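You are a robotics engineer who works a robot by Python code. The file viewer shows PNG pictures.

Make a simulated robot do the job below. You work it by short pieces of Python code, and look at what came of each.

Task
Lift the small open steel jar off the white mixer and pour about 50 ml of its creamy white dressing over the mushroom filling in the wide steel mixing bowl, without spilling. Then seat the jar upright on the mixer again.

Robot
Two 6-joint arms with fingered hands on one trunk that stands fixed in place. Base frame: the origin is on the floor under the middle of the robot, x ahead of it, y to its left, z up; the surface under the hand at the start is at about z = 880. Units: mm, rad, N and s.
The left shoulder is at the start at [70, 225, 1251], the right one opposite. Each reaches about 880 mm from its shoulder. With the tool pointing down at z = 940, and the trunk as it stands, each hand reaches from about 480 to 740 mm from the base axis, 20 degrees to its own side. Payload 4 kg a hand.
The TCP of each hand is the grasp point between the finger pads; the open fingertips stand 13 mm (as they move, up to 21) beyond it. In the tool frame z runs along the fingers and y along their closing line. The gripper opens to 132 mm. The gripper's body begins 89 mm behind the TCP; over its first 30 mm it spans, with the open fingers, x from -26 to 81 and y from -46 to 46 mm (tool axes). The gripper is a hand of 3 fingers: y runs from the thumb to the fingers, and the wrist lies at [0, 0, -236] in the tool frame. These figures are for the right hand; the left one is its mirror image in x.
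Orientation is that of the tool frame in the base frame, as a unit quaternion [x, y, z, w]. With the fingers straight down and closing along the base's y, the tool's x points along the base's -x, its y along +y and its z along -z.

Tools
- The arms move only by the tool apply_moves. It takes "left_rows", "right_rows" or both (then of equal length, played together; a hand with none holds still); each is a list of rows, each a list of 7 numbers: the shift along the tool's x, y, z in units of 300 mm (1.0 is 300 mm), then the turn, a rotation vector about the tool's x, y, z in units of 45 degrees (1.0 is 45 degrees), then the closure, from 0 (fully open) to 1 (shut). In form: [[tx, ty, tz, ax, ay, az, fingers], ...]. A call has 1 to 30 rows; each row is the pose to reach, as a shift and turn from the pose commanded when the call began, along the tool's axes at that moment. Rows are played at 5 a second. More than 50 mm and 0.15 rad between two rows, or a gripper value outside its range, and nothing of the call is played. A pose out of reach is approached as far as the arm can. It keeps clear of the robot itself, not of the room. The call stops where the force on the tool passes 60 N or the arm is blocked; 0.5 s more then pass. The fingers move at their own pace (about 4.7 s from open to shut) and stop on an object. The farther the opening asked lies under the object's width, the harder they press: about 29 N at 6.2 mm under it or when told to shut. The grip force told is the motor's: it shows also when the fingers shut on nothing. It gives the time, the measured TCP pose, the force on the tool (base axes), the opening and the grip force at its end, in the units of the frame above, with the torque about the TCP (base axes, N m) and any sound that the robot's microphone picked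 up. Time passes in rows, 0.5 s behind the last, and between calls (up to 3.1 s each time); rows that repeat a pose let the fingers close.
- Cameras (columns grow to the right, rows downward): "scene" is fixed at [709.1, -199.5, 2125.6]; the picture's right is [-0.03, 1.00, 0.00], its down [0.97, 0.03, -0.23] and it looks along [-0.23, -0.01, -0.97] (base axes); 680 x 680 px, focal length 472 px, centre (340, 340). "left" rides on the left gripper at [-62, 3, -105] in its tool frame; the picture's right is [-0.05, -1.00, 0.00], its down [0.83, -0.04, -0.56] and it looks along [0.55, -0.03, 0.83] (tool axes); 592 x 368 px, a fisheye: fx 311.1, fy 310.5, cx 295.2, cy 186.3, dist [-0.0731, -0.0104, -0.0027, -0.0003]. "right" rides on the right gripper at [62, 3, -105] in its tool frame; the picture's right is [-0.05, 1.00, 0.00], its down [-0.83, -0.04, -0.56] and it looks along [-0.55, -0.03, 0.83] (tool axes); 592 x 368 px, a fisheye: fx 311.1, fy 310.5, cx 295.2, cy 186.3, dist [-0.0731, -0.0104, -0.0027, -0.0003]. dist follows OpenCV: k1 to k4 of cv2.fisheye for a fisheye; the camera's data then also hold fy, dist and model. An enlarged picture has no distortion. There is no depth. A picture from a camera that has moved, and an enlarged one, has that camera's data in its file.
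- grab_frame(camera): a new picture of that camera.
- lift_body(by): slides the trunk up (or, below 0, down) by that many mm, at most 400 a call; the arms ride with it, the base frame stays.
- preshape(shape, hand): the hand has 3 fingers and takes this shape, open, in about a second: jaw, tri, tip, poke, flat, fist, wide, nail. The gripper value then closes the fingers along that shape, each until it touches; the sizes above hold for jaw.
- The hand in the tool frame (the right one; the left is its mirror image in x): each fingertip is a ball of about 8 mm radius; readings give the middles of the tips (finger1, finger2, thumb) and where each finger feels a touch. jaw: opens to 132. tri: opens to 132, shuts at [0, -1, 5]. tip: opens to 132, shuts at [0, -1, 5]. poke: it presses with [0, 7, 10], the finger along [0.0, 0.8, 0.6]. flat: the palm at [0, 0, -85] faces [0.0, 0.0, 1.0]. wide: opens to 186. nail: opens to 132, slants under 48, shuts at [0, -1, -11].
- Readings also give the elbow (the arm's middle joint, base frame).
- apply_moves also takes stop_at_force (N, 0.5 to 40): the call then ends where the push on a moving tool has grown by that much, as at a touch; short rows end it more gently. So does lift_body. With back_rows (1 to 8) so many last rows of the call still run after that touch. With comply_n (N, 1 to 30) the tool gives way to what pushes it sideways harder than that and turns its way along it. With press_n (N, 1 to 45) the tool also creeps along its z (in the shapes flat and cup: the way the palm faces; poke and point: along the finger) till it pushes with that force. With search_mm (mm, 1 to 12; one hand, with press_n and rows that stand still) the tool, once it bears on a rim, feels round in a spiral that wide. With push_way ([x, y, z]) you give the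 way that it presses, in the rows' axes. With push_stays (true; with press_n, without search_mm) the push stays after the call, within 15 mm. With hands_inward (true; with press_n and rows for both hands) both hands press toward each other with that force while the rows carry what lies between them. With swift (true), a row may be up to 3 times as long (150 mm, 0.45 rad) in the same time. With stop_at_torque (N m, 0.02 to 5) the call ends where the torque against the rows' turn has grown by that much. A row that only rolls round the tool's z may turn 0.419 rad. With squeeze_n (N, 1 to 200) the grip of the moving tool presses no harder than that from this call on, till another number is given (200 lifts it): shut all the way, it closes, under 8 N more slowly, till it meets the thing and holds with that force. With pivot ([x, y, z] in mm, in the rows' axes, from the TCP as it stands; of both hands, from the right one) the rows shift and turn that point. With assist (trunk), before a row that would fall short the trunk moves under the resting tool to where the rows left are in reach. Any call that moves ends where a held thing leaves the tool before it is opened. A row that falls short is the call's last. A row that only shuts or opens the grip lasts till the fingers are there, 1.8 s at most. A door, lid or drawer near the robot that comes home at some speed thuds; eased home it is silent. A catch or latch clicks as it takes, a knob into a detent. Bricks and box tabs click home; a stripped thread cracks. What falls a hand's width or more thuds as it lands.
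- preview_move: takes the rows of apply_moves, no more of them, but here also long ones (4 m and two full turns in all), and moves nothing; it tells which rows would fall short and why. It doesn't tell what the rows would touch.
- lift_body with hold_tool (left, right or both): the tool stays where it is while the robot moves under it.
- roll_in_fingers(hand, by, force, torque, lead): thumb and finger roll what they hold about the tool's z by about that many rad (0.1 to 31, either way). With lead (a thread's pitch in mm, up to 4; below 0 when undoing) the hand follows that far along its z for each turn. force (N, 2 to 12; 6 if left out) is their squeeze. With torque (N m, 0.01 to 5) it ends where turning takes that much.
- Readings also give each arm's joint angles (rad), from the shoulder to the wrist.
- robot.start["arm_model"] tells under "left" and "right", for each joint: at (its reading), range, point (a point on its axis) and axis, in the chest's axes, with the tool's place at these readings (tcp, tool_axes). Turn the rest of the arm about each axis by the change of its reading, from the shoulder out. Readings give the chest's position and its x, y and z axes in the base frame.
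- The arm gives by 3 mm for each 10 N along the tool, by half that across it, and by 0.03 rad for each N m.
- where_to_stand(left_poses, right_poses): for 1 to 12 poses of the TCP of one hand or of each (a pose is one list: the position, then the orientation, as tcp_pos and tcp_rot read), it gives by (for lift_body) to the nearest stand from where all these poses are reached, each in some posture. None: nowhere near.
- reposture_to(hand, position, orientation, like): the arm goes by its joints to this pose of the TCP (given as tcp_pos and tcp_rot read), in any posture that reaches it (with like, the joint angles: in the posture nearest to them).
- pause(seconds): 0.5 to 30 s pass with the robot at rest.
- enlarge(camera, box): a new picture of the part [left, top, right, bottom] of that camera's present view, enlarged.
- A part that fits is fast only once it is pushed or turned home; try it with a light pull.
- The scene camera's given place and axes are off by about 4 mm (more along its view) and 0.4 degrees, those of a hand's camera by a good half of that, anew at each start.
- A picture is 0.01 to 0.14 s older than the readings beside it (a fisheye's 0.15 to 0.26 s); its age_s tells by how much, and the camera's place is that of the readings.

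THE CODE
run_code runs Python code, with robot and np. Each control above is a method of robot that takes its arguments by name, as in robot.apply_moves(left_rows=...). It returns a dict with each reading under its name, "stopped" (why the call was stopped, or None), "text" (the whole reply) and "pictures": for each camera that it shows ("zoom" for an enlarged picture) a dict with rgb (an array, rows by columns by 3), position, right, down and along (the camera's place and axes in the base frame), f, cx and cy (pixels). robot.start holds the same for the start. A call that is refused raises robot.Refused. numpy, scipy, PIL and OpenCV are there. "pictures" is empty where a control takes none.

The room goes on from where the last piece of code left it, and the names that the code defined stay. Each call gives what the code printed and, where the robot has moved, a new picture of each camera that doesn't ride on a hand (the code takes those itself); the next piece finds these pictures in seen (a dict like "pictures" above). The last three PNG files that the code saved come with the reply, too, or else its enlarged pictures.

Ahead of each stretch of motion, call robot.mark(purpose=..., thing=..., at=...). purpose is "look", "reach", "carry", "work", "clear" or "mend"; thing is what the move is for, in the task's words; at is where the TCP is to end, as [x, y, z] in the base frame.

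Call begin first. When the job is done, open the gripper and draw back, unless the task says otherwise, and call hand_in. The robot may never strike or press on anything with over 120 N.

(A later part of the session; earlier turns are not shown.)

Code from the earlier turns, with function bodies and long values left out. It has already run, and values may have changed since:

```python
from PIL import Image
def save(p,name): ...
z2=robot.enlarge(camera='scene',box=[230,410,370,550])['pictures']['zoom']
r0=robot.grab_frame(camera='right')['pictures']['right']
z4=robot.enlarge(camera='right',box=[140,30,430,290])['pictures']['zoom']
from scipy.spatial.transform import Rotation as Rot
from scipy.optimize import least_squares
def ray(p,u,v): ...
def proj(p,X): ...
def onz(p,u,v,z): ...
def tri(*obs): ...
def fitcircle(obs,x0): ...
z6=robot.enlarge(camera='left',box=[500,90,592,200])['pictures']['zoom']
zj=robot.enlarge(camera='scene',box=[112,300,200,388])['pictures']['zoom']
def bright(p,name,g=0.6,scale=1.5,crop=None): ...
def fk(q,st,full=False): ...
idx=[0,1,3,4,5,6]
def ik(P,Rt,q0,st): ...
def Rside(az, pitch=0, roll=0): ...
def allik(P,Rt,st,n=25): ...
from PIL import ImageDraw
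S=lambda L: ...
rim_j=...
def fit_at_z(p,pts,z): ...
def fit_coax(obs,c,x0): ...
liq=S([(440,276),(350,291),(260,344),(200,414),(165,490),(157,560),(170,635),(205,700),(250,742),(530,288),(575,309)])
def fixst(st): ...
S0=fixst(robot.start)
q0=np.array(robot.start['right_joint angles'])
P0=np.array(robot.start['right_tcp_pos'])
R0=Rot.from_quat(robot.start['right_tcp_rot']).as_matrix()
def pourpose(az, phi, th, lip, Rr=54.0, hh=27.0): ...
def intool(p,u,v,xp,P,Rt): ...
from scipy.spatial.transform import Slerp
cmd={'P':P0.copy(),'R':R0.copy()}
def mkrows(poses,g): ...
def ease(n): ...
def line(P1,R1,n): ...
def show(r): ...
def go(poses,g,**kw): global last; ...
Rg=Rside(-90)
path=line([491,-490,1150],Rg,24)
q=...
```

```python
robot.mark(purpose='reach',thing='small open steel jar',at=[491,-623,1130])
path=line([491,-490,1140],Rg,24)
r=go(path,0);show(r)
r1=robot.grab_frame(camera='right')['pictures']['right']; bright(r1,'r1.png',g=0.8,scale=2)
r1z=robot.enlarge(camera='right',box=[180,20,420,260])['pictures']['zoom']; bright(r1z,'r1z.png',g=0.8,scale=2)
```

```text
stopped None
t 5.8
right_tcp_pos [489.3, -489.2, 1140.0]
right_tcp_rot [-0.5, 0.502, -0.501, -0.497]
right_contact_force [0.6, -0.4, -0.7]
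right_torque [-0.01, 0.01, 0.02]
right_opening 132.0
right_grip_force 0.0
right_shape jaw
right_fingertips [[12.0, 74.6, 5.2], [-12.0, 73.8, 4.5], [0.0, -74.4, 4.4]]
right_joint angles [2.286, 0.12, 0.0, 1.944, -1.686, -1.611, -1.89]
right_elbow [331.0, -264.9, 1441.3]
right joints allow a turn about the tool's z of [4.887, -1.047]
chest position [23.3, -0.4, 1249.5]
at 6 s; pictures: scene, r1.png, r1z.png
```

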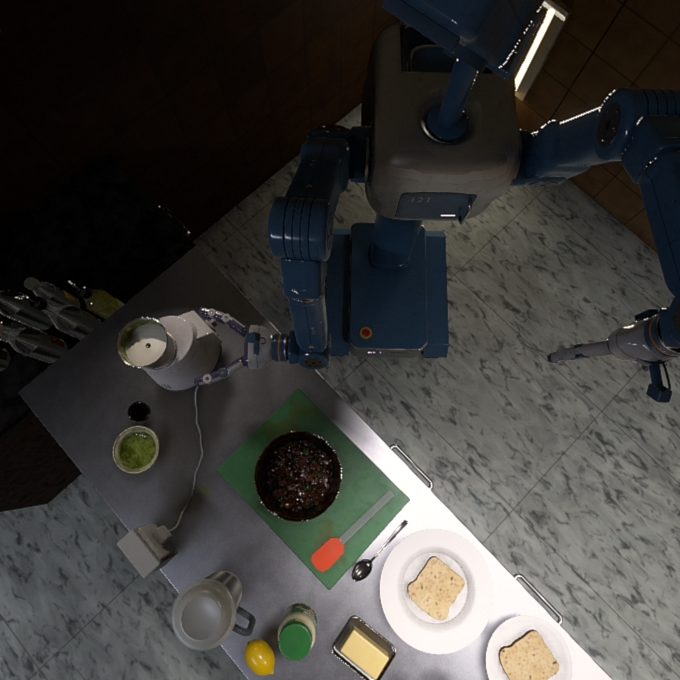

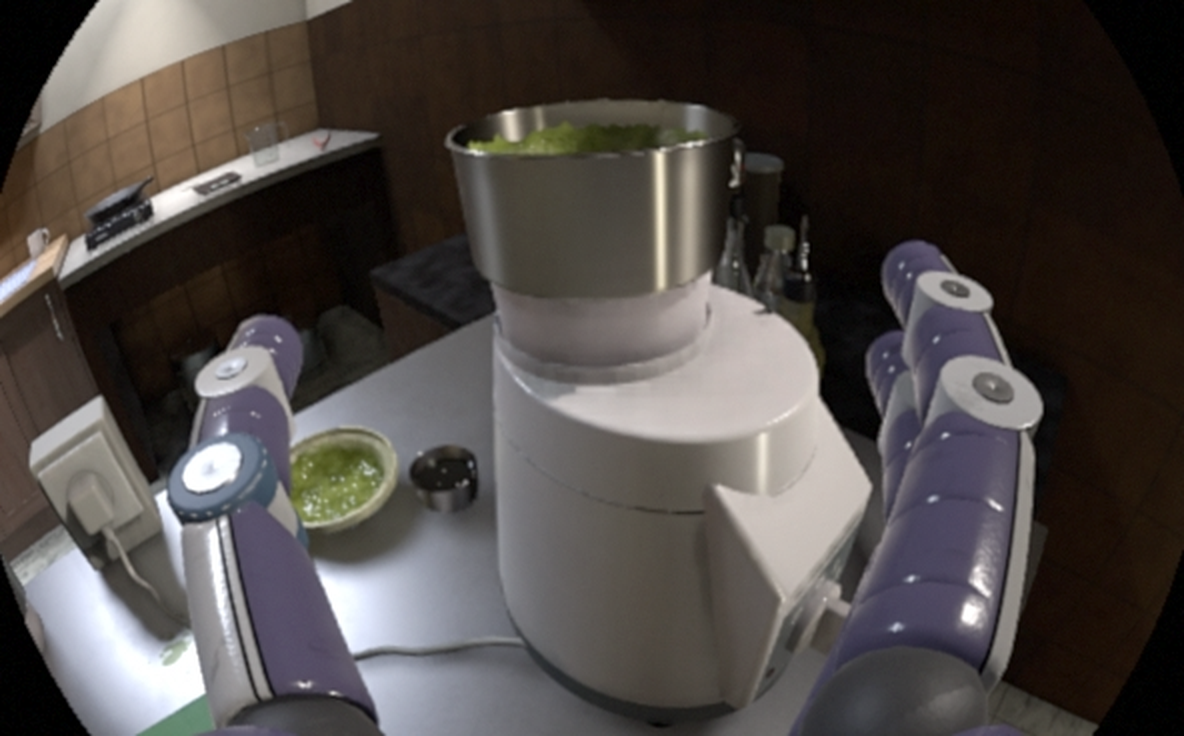

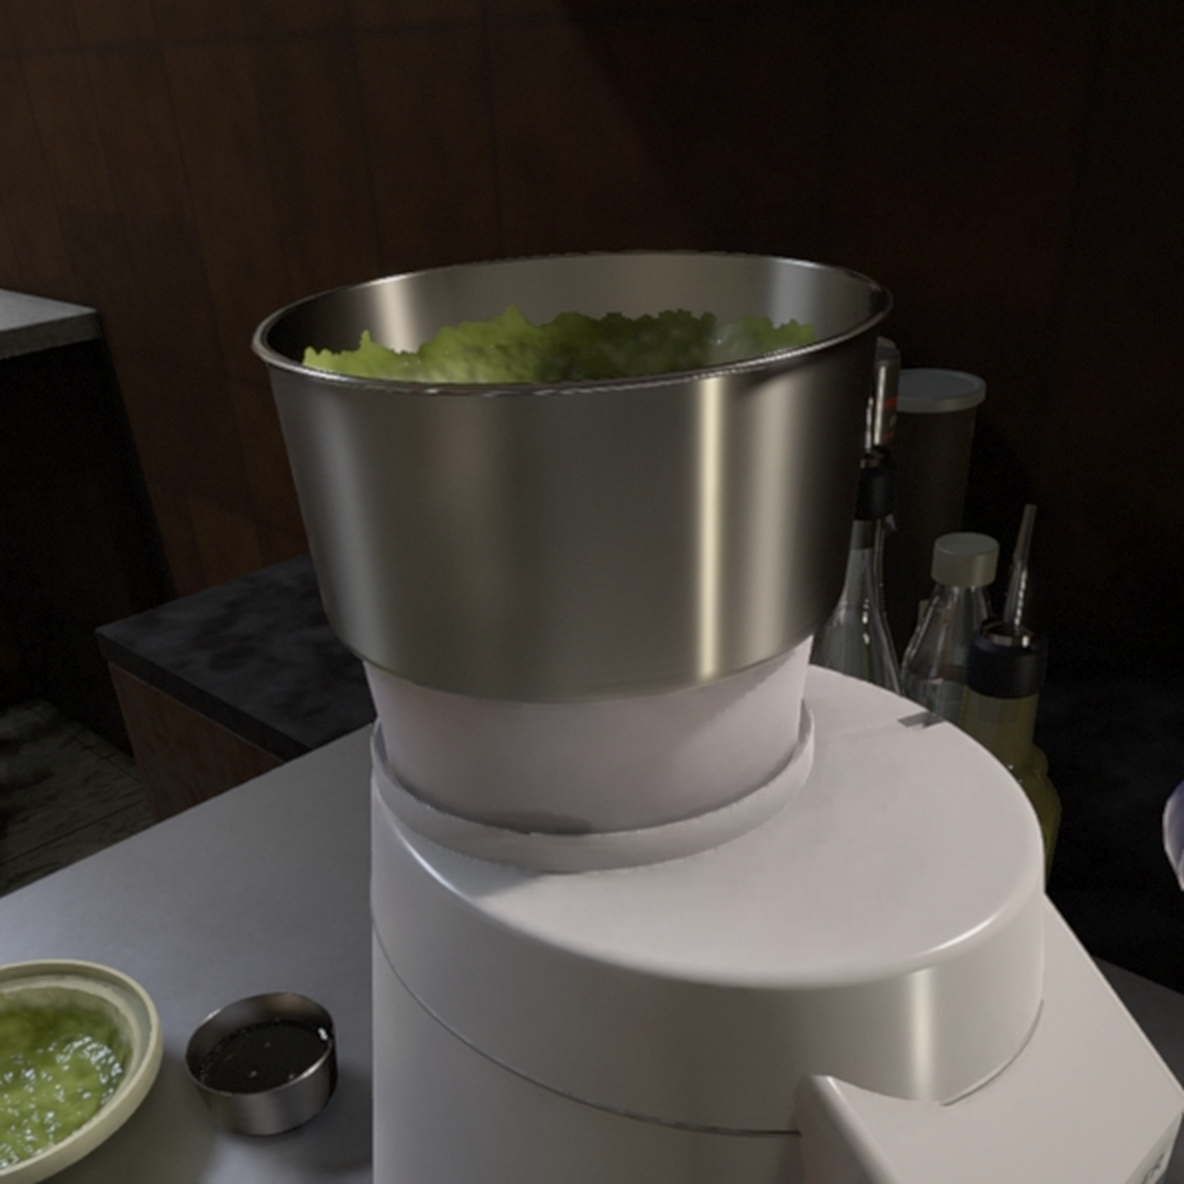

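```python
S2=lambda L,k=2:[((u+.5)/k-.5,(v+.5)/k-.5) for u,v in L]
ang=np.linspace(0,2*np.pi,1441)
def circ(c,r,Rm=np.eye(3)):
    return np.array(c)+(np.c_[np.cos(ang),np.sin(ang),0*ang]*r)@Rm.T
def cdist(p,pts,X):
    U=proj(p,X);out=[];d=np.linalg.norm(X.mean(0)-p['position'])
    for w in pts:
        w=np.array(w);i=np.argmin(np.linalg.norm(U[:-1]-w,axis=1));t=U[i+1]-U[i];t/=np.linalg.norm(t)
        e=w-U[i];out.append((t[0]*e[1]-t[1]*e[0])*d/p['f'])
    return out
rim_1=S2([(252,345),(892,298),(640,251),(420,271),(300,300),(800,259),(500,396),(350,386),(700,377),(830,345),(280,370)])
s=least_squares(lambda x:cdist(r1z,rim_1,circ(x[:3],x[3]))+cdist(zj,rim_j,circ(x[:3],x[3])),[491,-623,1157,55]);print(s.x,np.round(s.fun,1));J=s.x.copy()
s=least_squares(lambda x:cdist(r1z,rim_1,circ(x[:3],J[3])),[491,-623,1157]);print(s.x,np.round(s.fun,1));Jh=s.x.copy()
for nm,pts,x0 in [('steel bottom',[(335,630),(380,668),(460,695),(560,703),(680,690),(770,660),(825,622)],[1105,50]),('ringtop',[(371,740),(400,790),(480,825),(570,836),(680,824),(770,788),(814,725)],[1072,46]),('ringbot',[(400,822),(480,860),(570,871),(680,858),(770,818)],[1065,46]),('white top',[(364,662),(812,640)],[1090,44])]:
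    s=least_squares(lambda x:cdist(r1z,S2(pts),circ([Jh[0],Jh[1],x[0]],x[1])),x0);print(nm,s.x,np.round(s.fun,1))
for u,v in S2([(270,380),(295,490),(322,600),(877,335),(860,480),(840,590),(366,670),(380,725),(810,650),(802,710)]):
    o,d=ray(r1z,u,v);t=np.dot(Jh[:2]-o[:2],d[:2])/np.dot(d[:2],d[:2]);X=o+t*d;print('sil',round(X[2],1),round(np.linalg.norm(X[:2]-Jh[:2]),1))
cj=fit_at_z(zj,rim_j,J[2])[0];print(cj,fit_coax([(zj,liq)],cj[:2],[1120,48]))
```

```text
[ 490.517 -622.409 1158.95    55.022] [-0.3  2.6  1.   0.8  0.8  1.4  1.2  0.6  0.8  0.6  0.4 -1.3 -0.6 -0.5  0.  -0.9 -0.4 -0.5  0.7 -0.5 -0.1 -0.1  0.1 -0.5 -0.3]
[ 489.32  -616.191 1160.263] [-0.7 -0.3  0.6  0.4  0.5  0.6  0.9  0.4  0.3 -0.3  0.3]
steel bottom [1109.218   49.007] [ 0.1 -0.4  0.1  0.2  0.1 -0.2  0.1]
ringtop [1080.696   45.955] [-0.3 -0.3 -0.3 -0.1  0.1  0.5  0.3]
ringbot [1073.37    46.305] [ 0.1  0.1  0.  -0.  -0.1]
white top [1092.007   47.416] [-0.  0.]
sil 1154.2 52.5
sil 1135.1 51.7
sil 1113.9 50.4
sil 1155.4 52.5
sil 1131.0 51.6
sil 1109.9 49.5
sil 1097.8 44.3
sil 1085.2 43.3
sil 1096.9 44.6
sil 1083.6 43.7
[ 490.941 -622.533   54.675] (array([1123.943,   49.485]), array([-0.4,  0. , -0.1, -0.2,  0.2,  0.1,  0.2,  0.4,  0.2, -0.2, -0.2]))
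at 6 s; pictures: none, as the robot has not moved
```

```python
def meas(r): return np.array(r['right_tcp_pos']),Rot.from_quat(r['right_tcp_rot']).as_matrix()
def overlay(p,name,curves=(),dots=(),g=0.7,scale=1.5):
    im=Image.fromarray((255*(np.asarray(p['rgb'])/255.)**g).astype(np.uint8))
    im=im.resize((int(im.width*scale),int(im.height*scale)),Image.LANCZOS);D=ImageDraw.Draw(im)
    for X in curves:
        for u,v in (proj(p,X[::12])+.5)*scale-.5: D.ellipse([u-.8,v-.8,u+.8,v+.8],fill=(255,0,0))
    for X,rad in dots:
        u,v=(proj(p,X)[0]+.5)*scale-.5;rr=rad*p['f']/((X-p['position'])@p['along'])*scale
        D.ellipse([u-rr,v-rr,u+rr,v+rr],outline=(0,255,0))
    im.save(name)
Pm,Rm=meas(last)
tips=[Pm+Rm@np.array(t) for t in last['right_fingertips']]
zf=robot.enlarge(camera='scene',box=[165,290,275,400])['pictures']['zoom']
overlay(zf,'zf.png',dots=[(t,8) for t in tips])
rz=robot.enlarge(camera='right',box=[90,40,520,260])['pictures']['zoom']
overlay(rz,'rz.png',dots=[(t,8) for t in tips],scale=2)
print([proj(zf,t)*1.5 for t in tips])
```

```text
[array([[387.987, 182.675]]), array([[418.633, 216.499]]), array([[345.609, 825.425]])]
at 6 s; pictures: zf.png, rz.png
```

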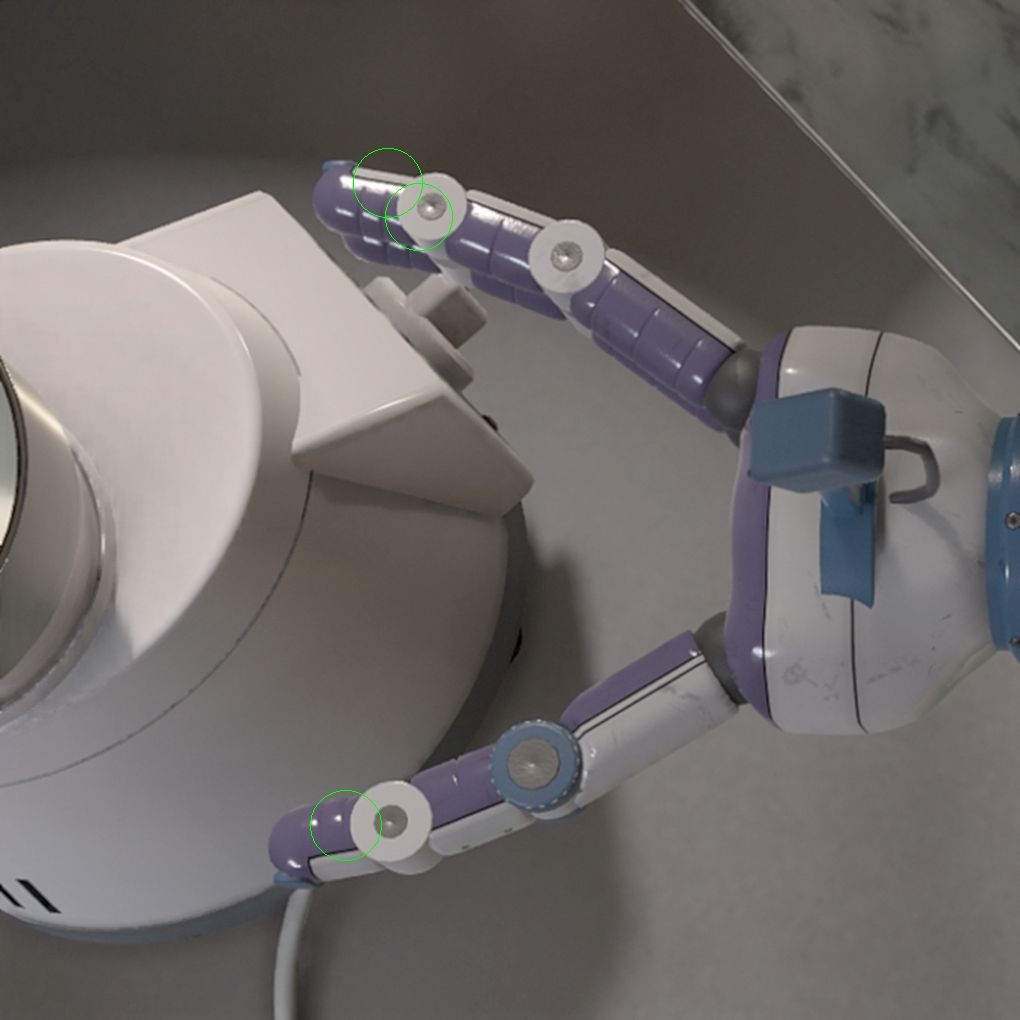

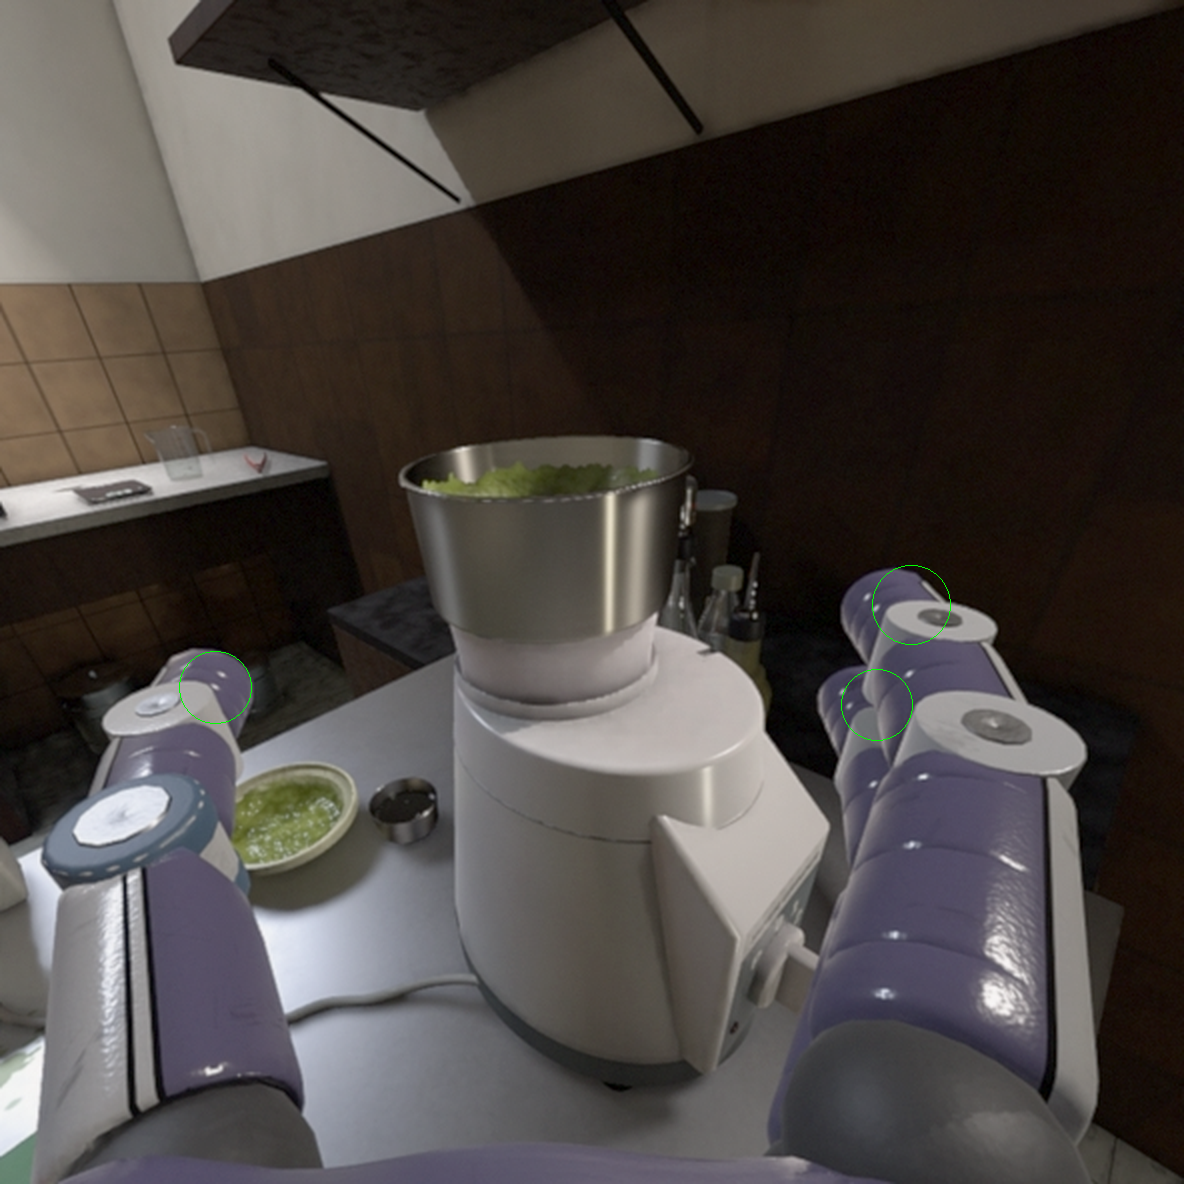

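```python
def scz(box):
    p=dict(robot.enlarge(camera='scene',box=[int(round(b)) for b in box])['pictures']['zoom']);p['position']=p['position']+np.array([-4,9,0]);return p
def cor(p):
    p=dict(p);p['position']=p['position']+np.array([-4,9,0]);return p
robot.mark(purpose='reach',thing='small open steel jar',at=[486.5,-617,1134])
r=go(line([488,-617.5,1134],Rg,12),0);show(r)
za=scz([110,290,220,400]);bright(za,'za.png',g=0.7)
r2=robot.grab_frame(camera='right')['pictures']['right']; bright(r2,'r2.png',g=0.8,scale=2)
```

```text
stopped None
t 9.4
right_tcp_pos [484.7, -616.7, 1133.7]
right_tcp_rot [-0.498, 0.503, -0.501, -0.499]
right_contact_force [-0.4, 0.2, -0.2]
right_torque [0.02, 0.01, -0.03]
right_opening 132.0
right_grip_force 0.0
right_shape jaw
right_fingertips [[12.0, 74.6, 5.2], [-12.0, 73.8, 4.5], [0.0, -74.4, 4.4]]
right_joint angles [2.309, 0.618, 0.0, 1.836, -2.169, -1.724, -2.063]
right_elbow [284.8, -410.2, 1403.9]
right joints allow a turn about the tool's z of [5.061, -0.873]
chest position [23.7, -0.8, 1251.2]
at 9 s; pictures: scene, za.png, r2.png
```

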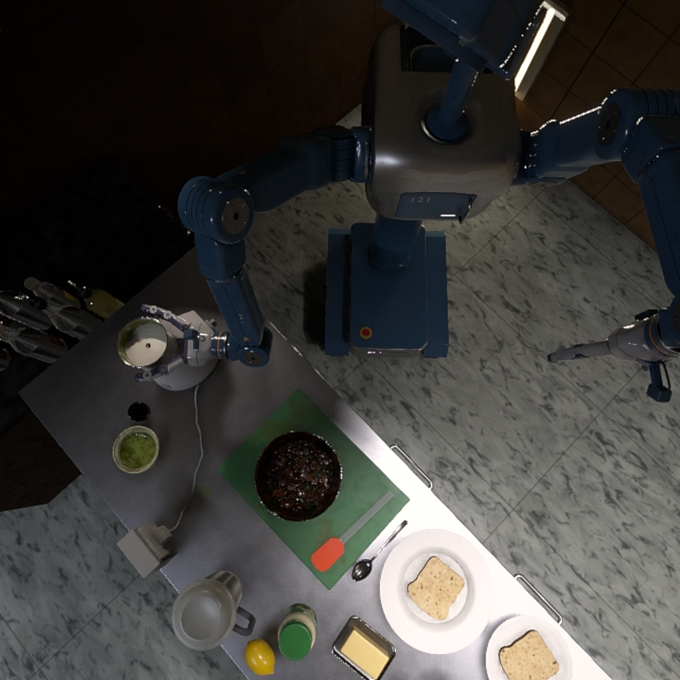

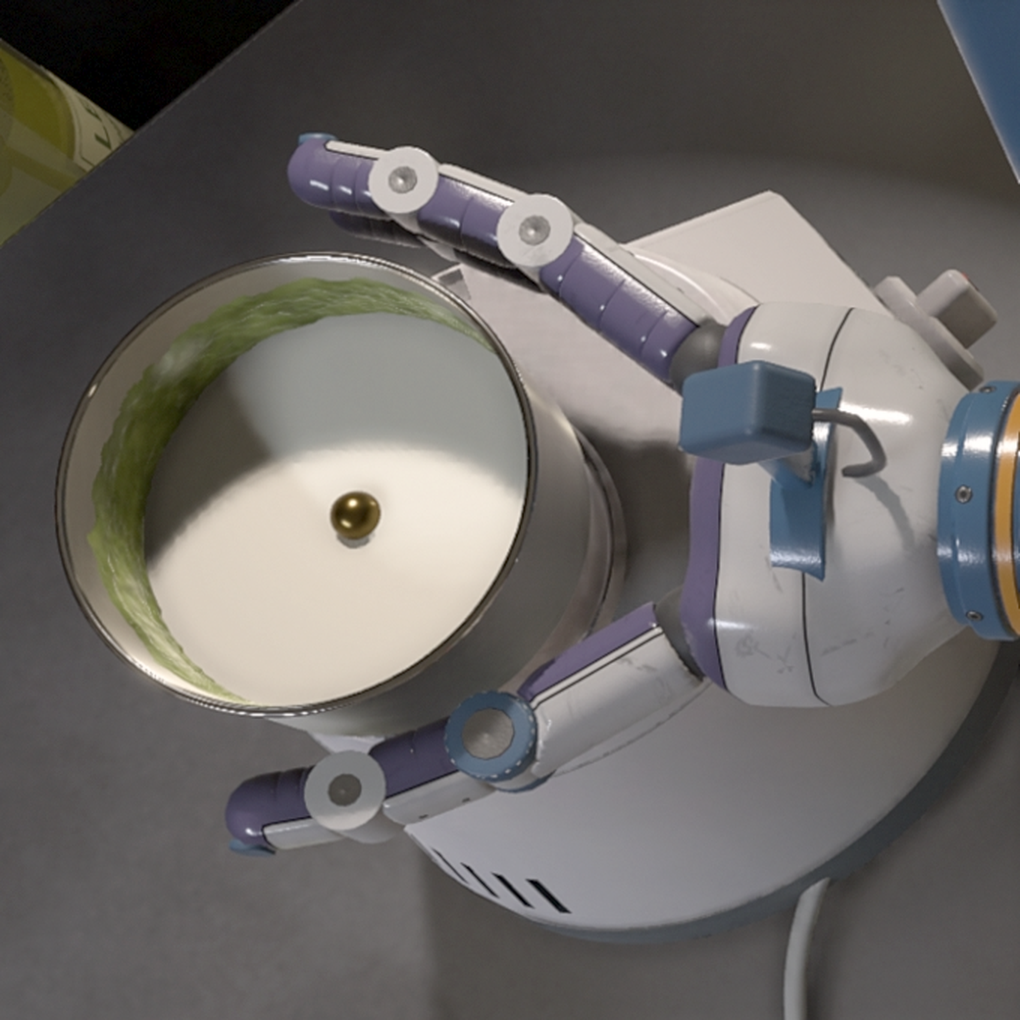

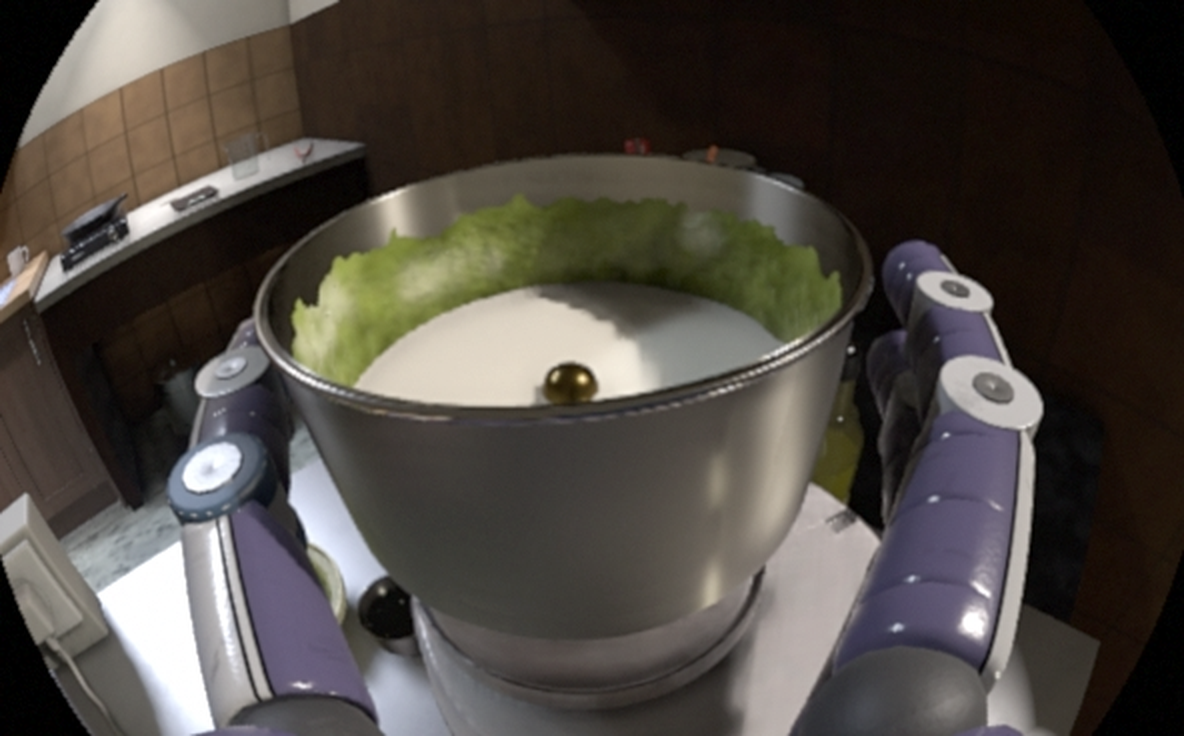

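```python
HB=[120,50,445,260]
h0=robot.enlarge(camera='right',box=HB)['pictures']['zoom']; bright(h0,'h0.png',g=0.7,scale=2)
h0c=robot.enlarge(camera='right',box=[215,65,365,215])['pictures']['zoom']
robot.mark(purpose='reach',thing='small open steel jar',at=[486.3,-616.7,1134])
pp=line([489.5,-617.5,1134],Rg,2)
r=go(pp+[pp[-1]]*2,[0.1,0.18,0.32,0.32],squeeze_n=25);show(r);print(r['text'])
za=scz([110,290,220,400]);bright(za,'za.png',g=0.7)
h1=robot.enlarge(camera='right',box=HB)['pictures']['zoom']; bright(h1,'h1.png',g=0.7,scale=2)
```

```text
stopped None
t 11.8
right_tcp_pos [488.0, -617.2, 1133.3]
right_tcp_rot [-0.497, 0.503, -0.501, -0.499]
right_contact_force [4.0, -0.7, -0.2]
right_mean force [3.82, -1.27, 0.57]
right_torque [-0.02, -0.04, -0.07]
right_opening 95.5
right_grip_force 25.0
right_shape jaw
right_fingertips [[12.2, 55.2, 5.7], [-12.6, 54.3, 6.3], [0.1, -55.2, 5.6]]
right_touch [[12.2, 50.2, 5.0], [-11.6, 49.4, 5.1], [-0.5, -50.1, -5.7]]
right_joint angles [2.3, 0.609, 0.0, 1.824, -2.162, -1.716, -2.063]
right_elbow [287.5, -409.0, 1406.4]
right joints allow a turn about the tool's z of [5.061, -0.873]
chest position [24.8, -1.0, 1251.5]
t: 11.8
left_tcp_pos: [548.1, 225.2, 1377.9]
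left_tcp_rot: [0.0, 1.0, 0.0, -0.001]
left_contact_force: [0.6, 1.0, -0.1]
left_mean force: [-0.2, -0.2, -0.19]
left_torque: [-0.02, -0.02, 0.02]
left_opening: 132.0
left_grip_force: 0.0
left_shape: jaw
left_fingertips: [[-12.4, 73.7, 5.0], [11.6, 73.9, 5.2], [0.4, -75.2, 4.5]]
left_joint angles: [2.789, 0.0, 0.0, 1.054, 0.0, -1.719, 1.571]
left_elbow: [207.5, 224.8, 1543.3]
right_tcp_pos: [488.0, -617.2, 1133.3]
right_tcp_rot: [-0.497, 0.503, -0.501, -0.499]
right_contact_force: [4.0, -0.7, -0.2]
right_mean force: [3.82, -1.27, 0.57]
right_torque: [-0.02, -0.04, -0.07]
right_opening: 95.5
right_grip_force: 25.0
right_shape: jaw
right_fingertips: [[12.2, 55.2, 5.7], [-12.6, 54.3, 6.3], [0.1, -55.2, 5.6]]
right_touch: [[12.2, 50.2, 5.0], [-11.6, 49.4, 5.1], [-0.5, -50.1, -5.7]]
right_joint angles: [2.3, 0.609, 0.0, 1.824, -2.162, -1.716, -2.063]
right_elbow: [287.5, -409.0, 1406.4]
right joints allow a turn about the tool's z of: [5.061, -0.873]
trunk travel left (down, up): [-784.0, 56.0]
chest position: [24.8, -1.0, 1251.5]
chest axes: [[0.9998, 0.0, -0.0197], [0.0, 1.0, 0.0003], [0.0197, -0.0003, 0.9998]]
at 12 s; pictures: scene, h0.png, za.png, h1.png
```

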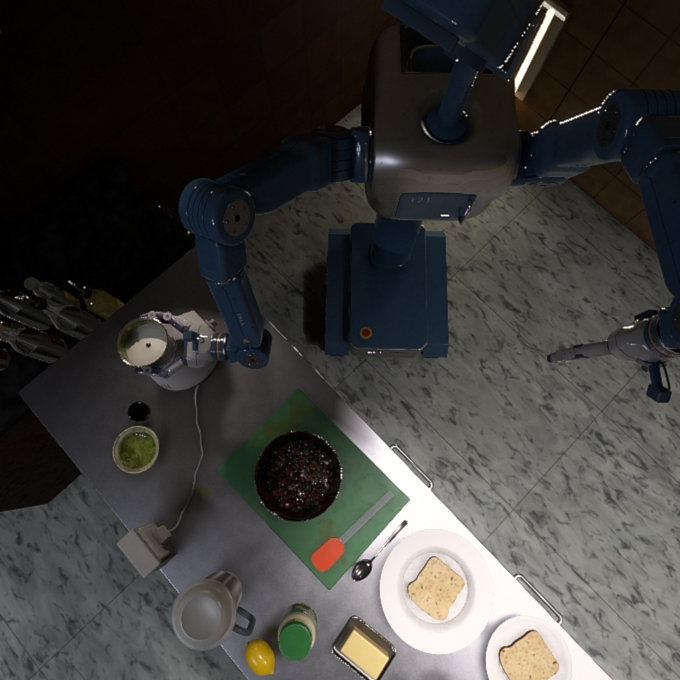

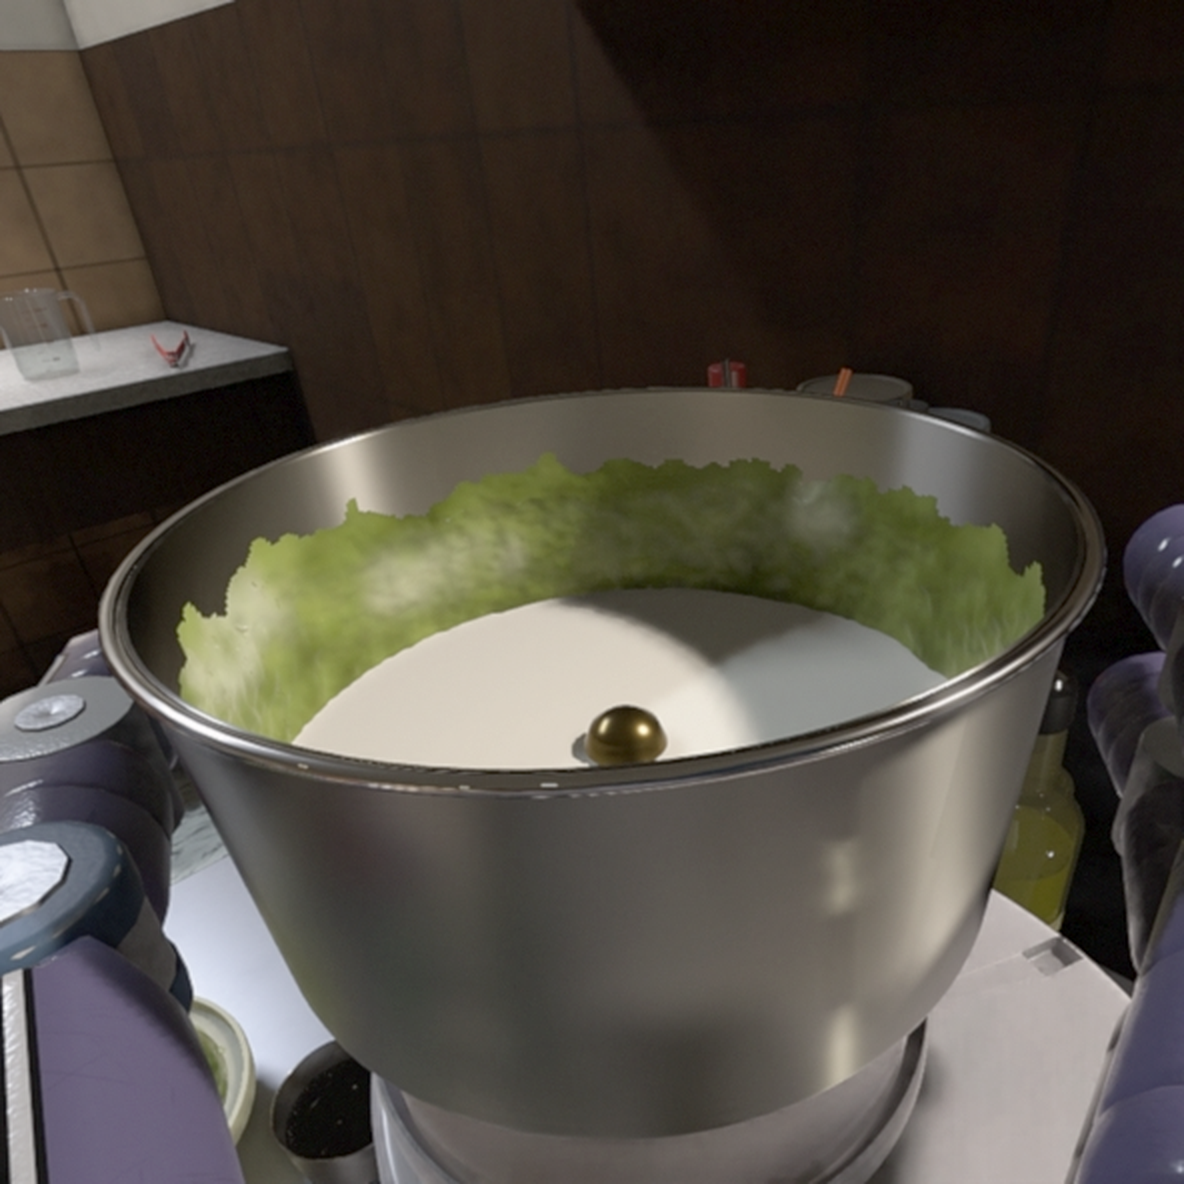

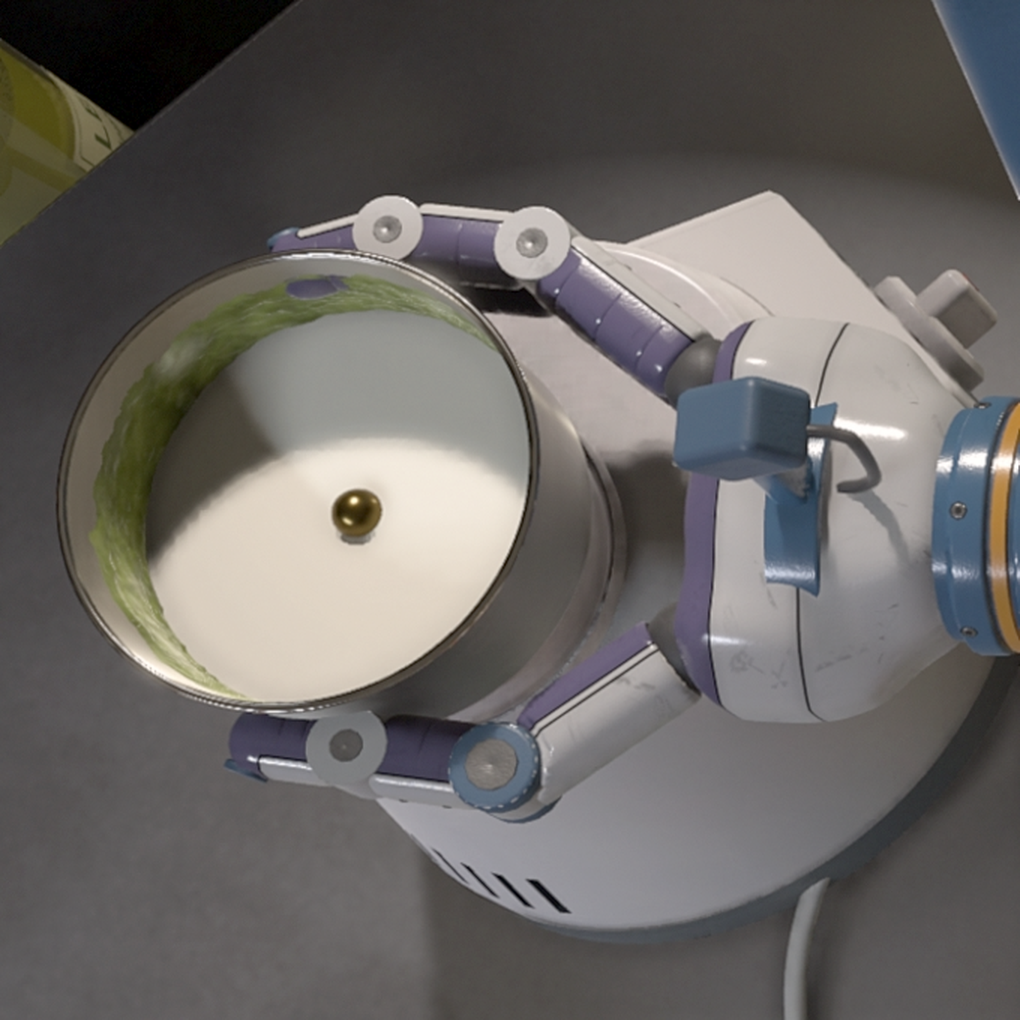

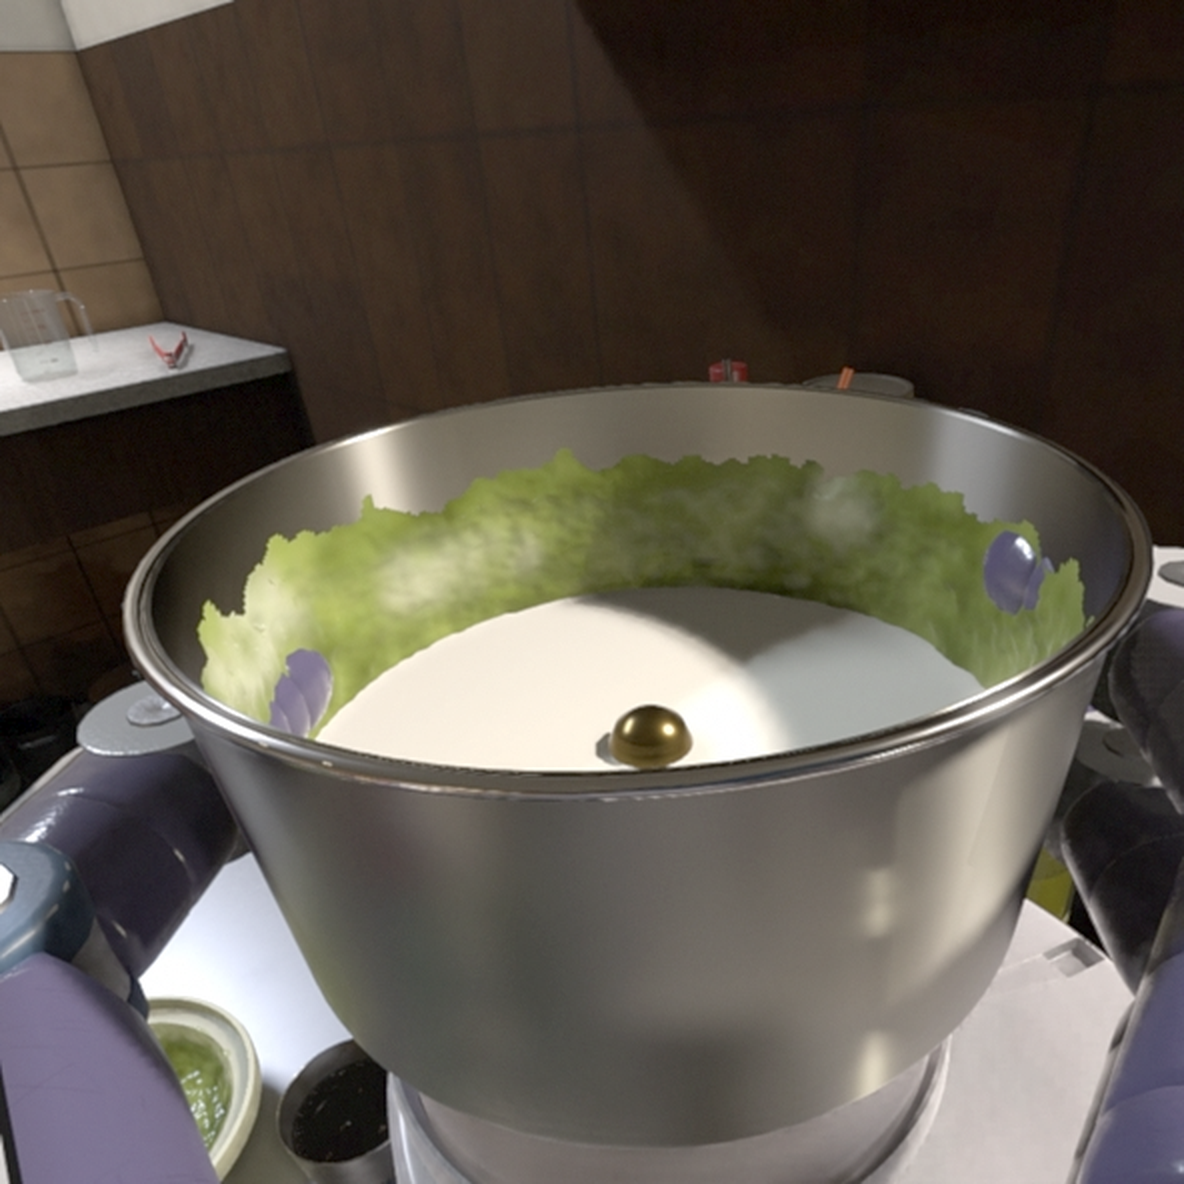

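```python
G=0.32
grasp_meas=meas(last)
robot.mark(purpose='carry',thing='small open steel jar',at=[488,-617,1168])
r=go(line([491.5,-617.5,1168],Rg,7),G,stop_at_force=15);show(r)
za=scz([105,290,215,400]);bright(za,'za.png',g=0.7)
h2=robot.enlarge(camera='right',box=HB)['pictures']['zoom']; bright(h2,'h2.png',g=0.7,scale=2)
h2c=robot.enlarge(camera='right',box=[215,65,365,215])['pictures']['zoom']
lift_r=r; z_lift=za
```

```text
stopped None
t 13.8
right_tcp_pos [488.6, -617.4, 1168.0]
right_tcp_rot [-0.498, 0.502, -0.502, -0.498]
right_contact_force [-0.3, 0.6, -3.9]
right_torque [-0.01, -0.04, -0.02]
right_opening 95.3
right_grip_force 24.9
right_shape jaw
right_fingertips [[11.6, 55.4, 6.2], [-12.6, 54.3, 6.3], [-0.4, -54.3, 5.0]]
right_touch [[11.9, 50.9, 3.8], [-11.0, 49.1, 4.8], [0.2, -49.7, -5.8]]
right_joint angles [2.405, 0.634, 0.0, 1.852, -2.183, -1.737, -2.15]
right_elbow [269.4, -418.4, 1420.7]
right joints allow a turn about the tool's z of [5.061, -0.698]
chest position [24.6, -1.2, 1251.5]
at 14 s; pictures: scene, za.png, h2.png
```

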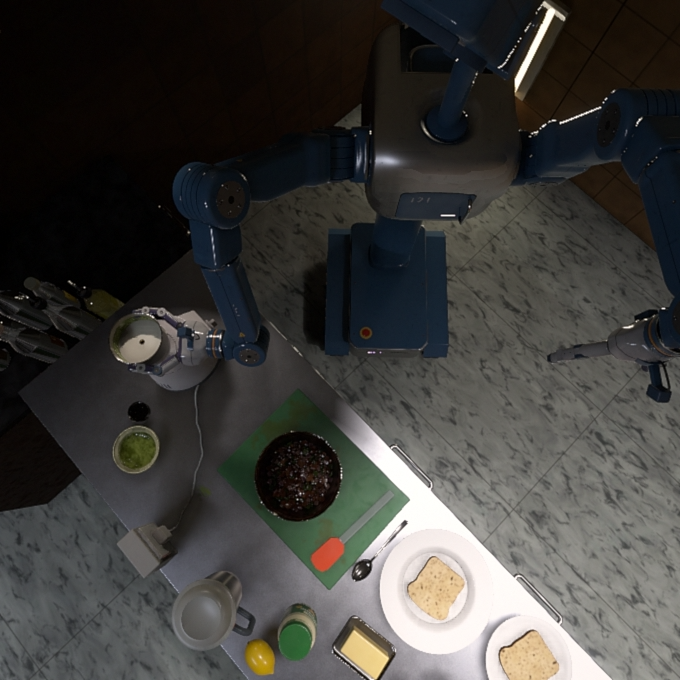

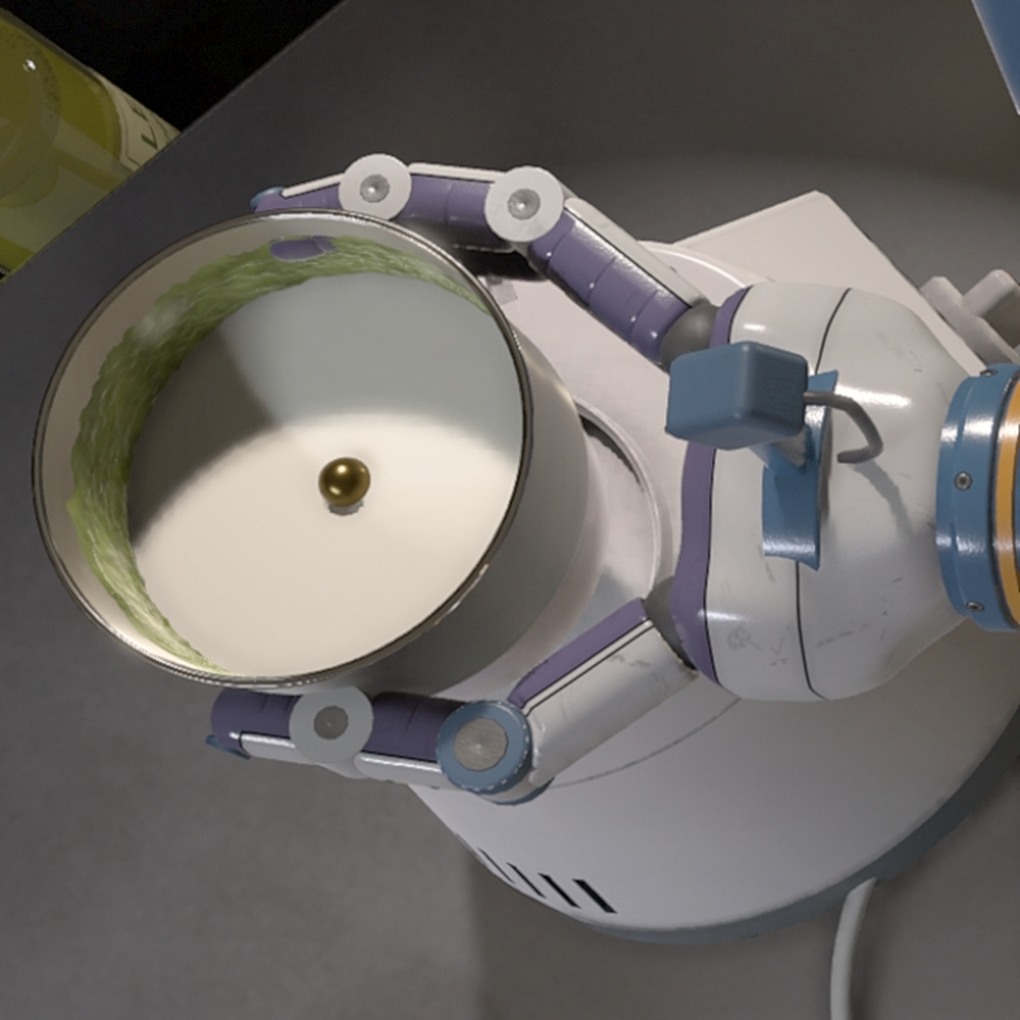

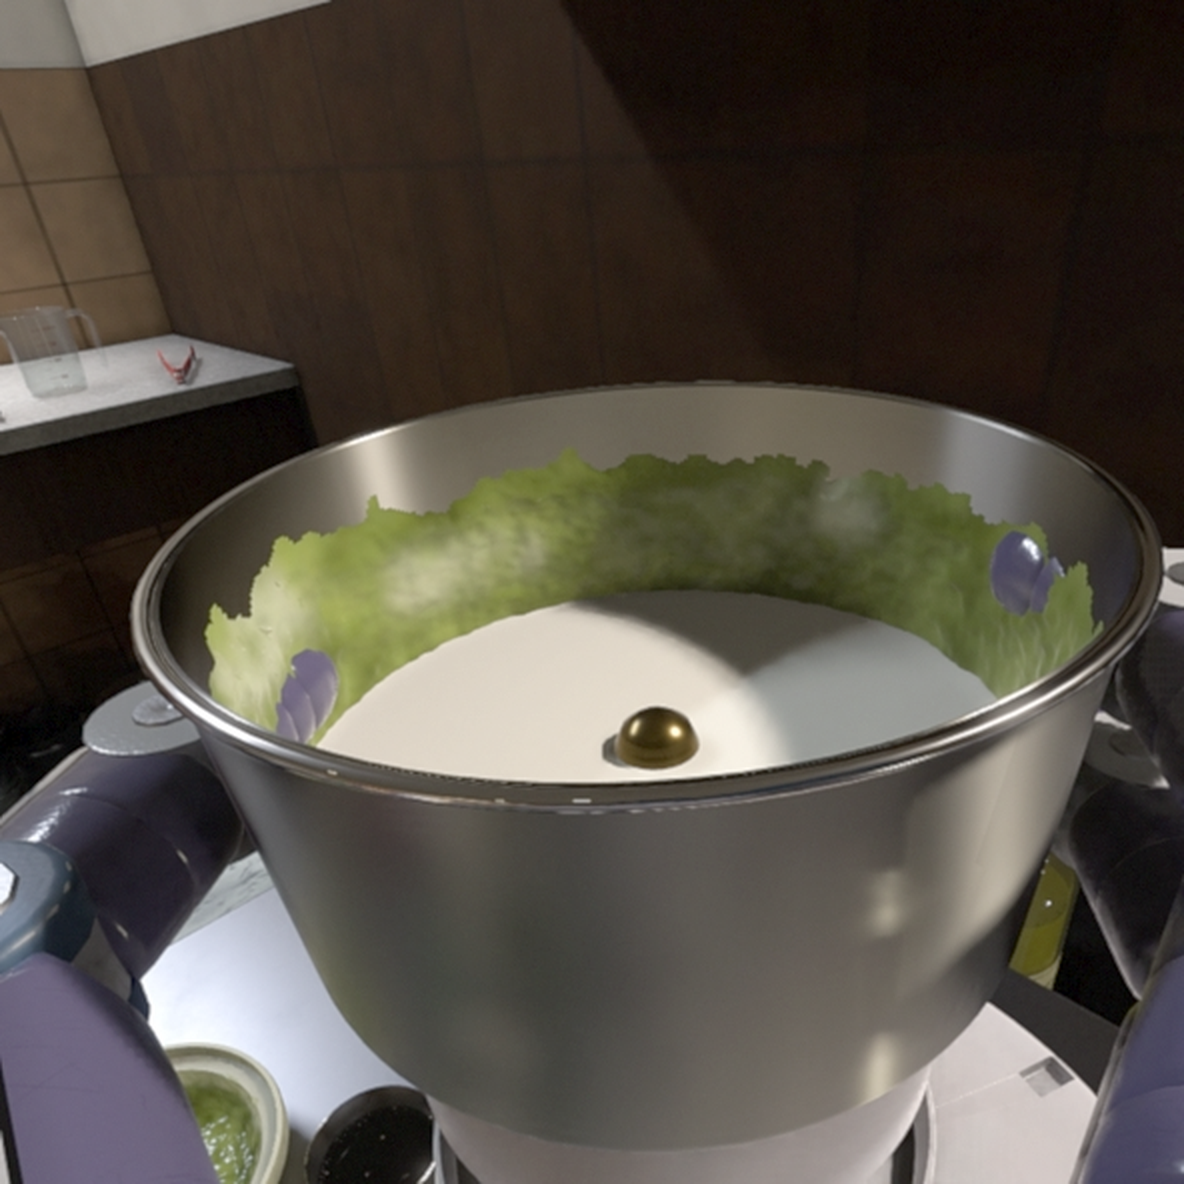

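```python
b2=[(330,101),(119,325),(544,320),(335,543),(215,507),(470,155),(180,166),(480,478)]
b4=[(153,370),(373,375),(255,282),(265,461)]
b6=[(500,146),(533,190),(327,335),(362,375),(385,215),(480,298)]
z2c=cor(z2)
s=least_squares(lambda x:cdist(z2c,b2,circ(x[:3],x[3]))+cdist(z4,b4,circ(x[:3],x[3]))+[.5*e for e in cdist(z6,b6,circ(x[:3],x[3]))],[760,-290,965,103]);print(s.x,np.round(s.fun,1));B=s.x
print(fit_at_z(z2c,b2,B[2]))
print('filling',tri((z2c,385,376),(z4,294,376)),tri((z2c,416,308),(z4,307,349)))
# volume model: axial coordinate a (0 at the rim, negative down)
def capacity(th,H=51.5,Rt=51.8,Rb=49.0,drop=0.):
    a=np.linspace(-H,0,400);rr=Rt+(Rb-Rt)*(-a/H);t=np.radians(th)
    u=Rt+(a*np.cos(t)+drop)/np.sin(t);c=np.clip(u/rr,-1,1)
    A=rr**2*(np.arccos(c)-c*np.sqrt(1-c*c));return A.mean()*H/1000
for H in [49,51.5,54]:
    print(H,'V0',round(np.pi*49.4**2*(H-35.5)/1000),[(t,round(capacity(t,H))) for t in range(32,66,3)])
```

```text
[ 758.39  -287.679  981.289  102.141] [ 2.  -1.4  1.1 -2.2 -3.7  1.   1.9 -0.3 -0.9 -4.3  4.3 -6.7  4.7  2.5 -1.3 -3.3  0.4 -3.5]
(array([ 756.293, -286.83 ,  102.042]), array([-0. , -0.3,  0.3,  0.2, -0.9, -1.1,  1.2,  0.7]))
filling (array([ 786.484, -265.155,  923.619]), [1.9, 1.9]) (array([ 753.293, -250.073,  924.69 ]), [1.2, 1.2])
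49 V0 103 [(32, 139), (35, 120), (38, 104), (41, 89), (44, 77), (47, 66), (50, 56), (53, 48), (56, 40), (59, 34), (62, 28), (65, 22)]
51.5 V0 123 [(32, 156), (35, 135), (38, 117), (41, 101), (44, 87), (47, 75), (50, 64), (53, 54), (56, 46), (59, 38), (62, 32), (65, 26)]
54 V0 142 [(32, 173), (35, 150), (38, 130), (41, 113), (44, 97), (47, 84), (50, 72), (53, 61), (56, 52), (59, 43), (62, 36), (65, 29)]
at 14 s; pictures: none, as the robot has not moved
```

```python
cs=[]
for zz in [965,981]:
    cc=fit_at_z(z2c,b2,zz)[0];cs.append(circ([cc[0],cc[1],zz],cc[2]));print(cc)
overlay(z4,'o4.png',curves=cs,scale=2,g=0.6);overlay(z6,'o6.png',curves=cs,scale=2,g=0.6)
```

```text
[ 757.022 -288.201  103.494]
[ 756.306 -286.854  102.068]
at 14 s; pictures: o4.png, o6.png
```

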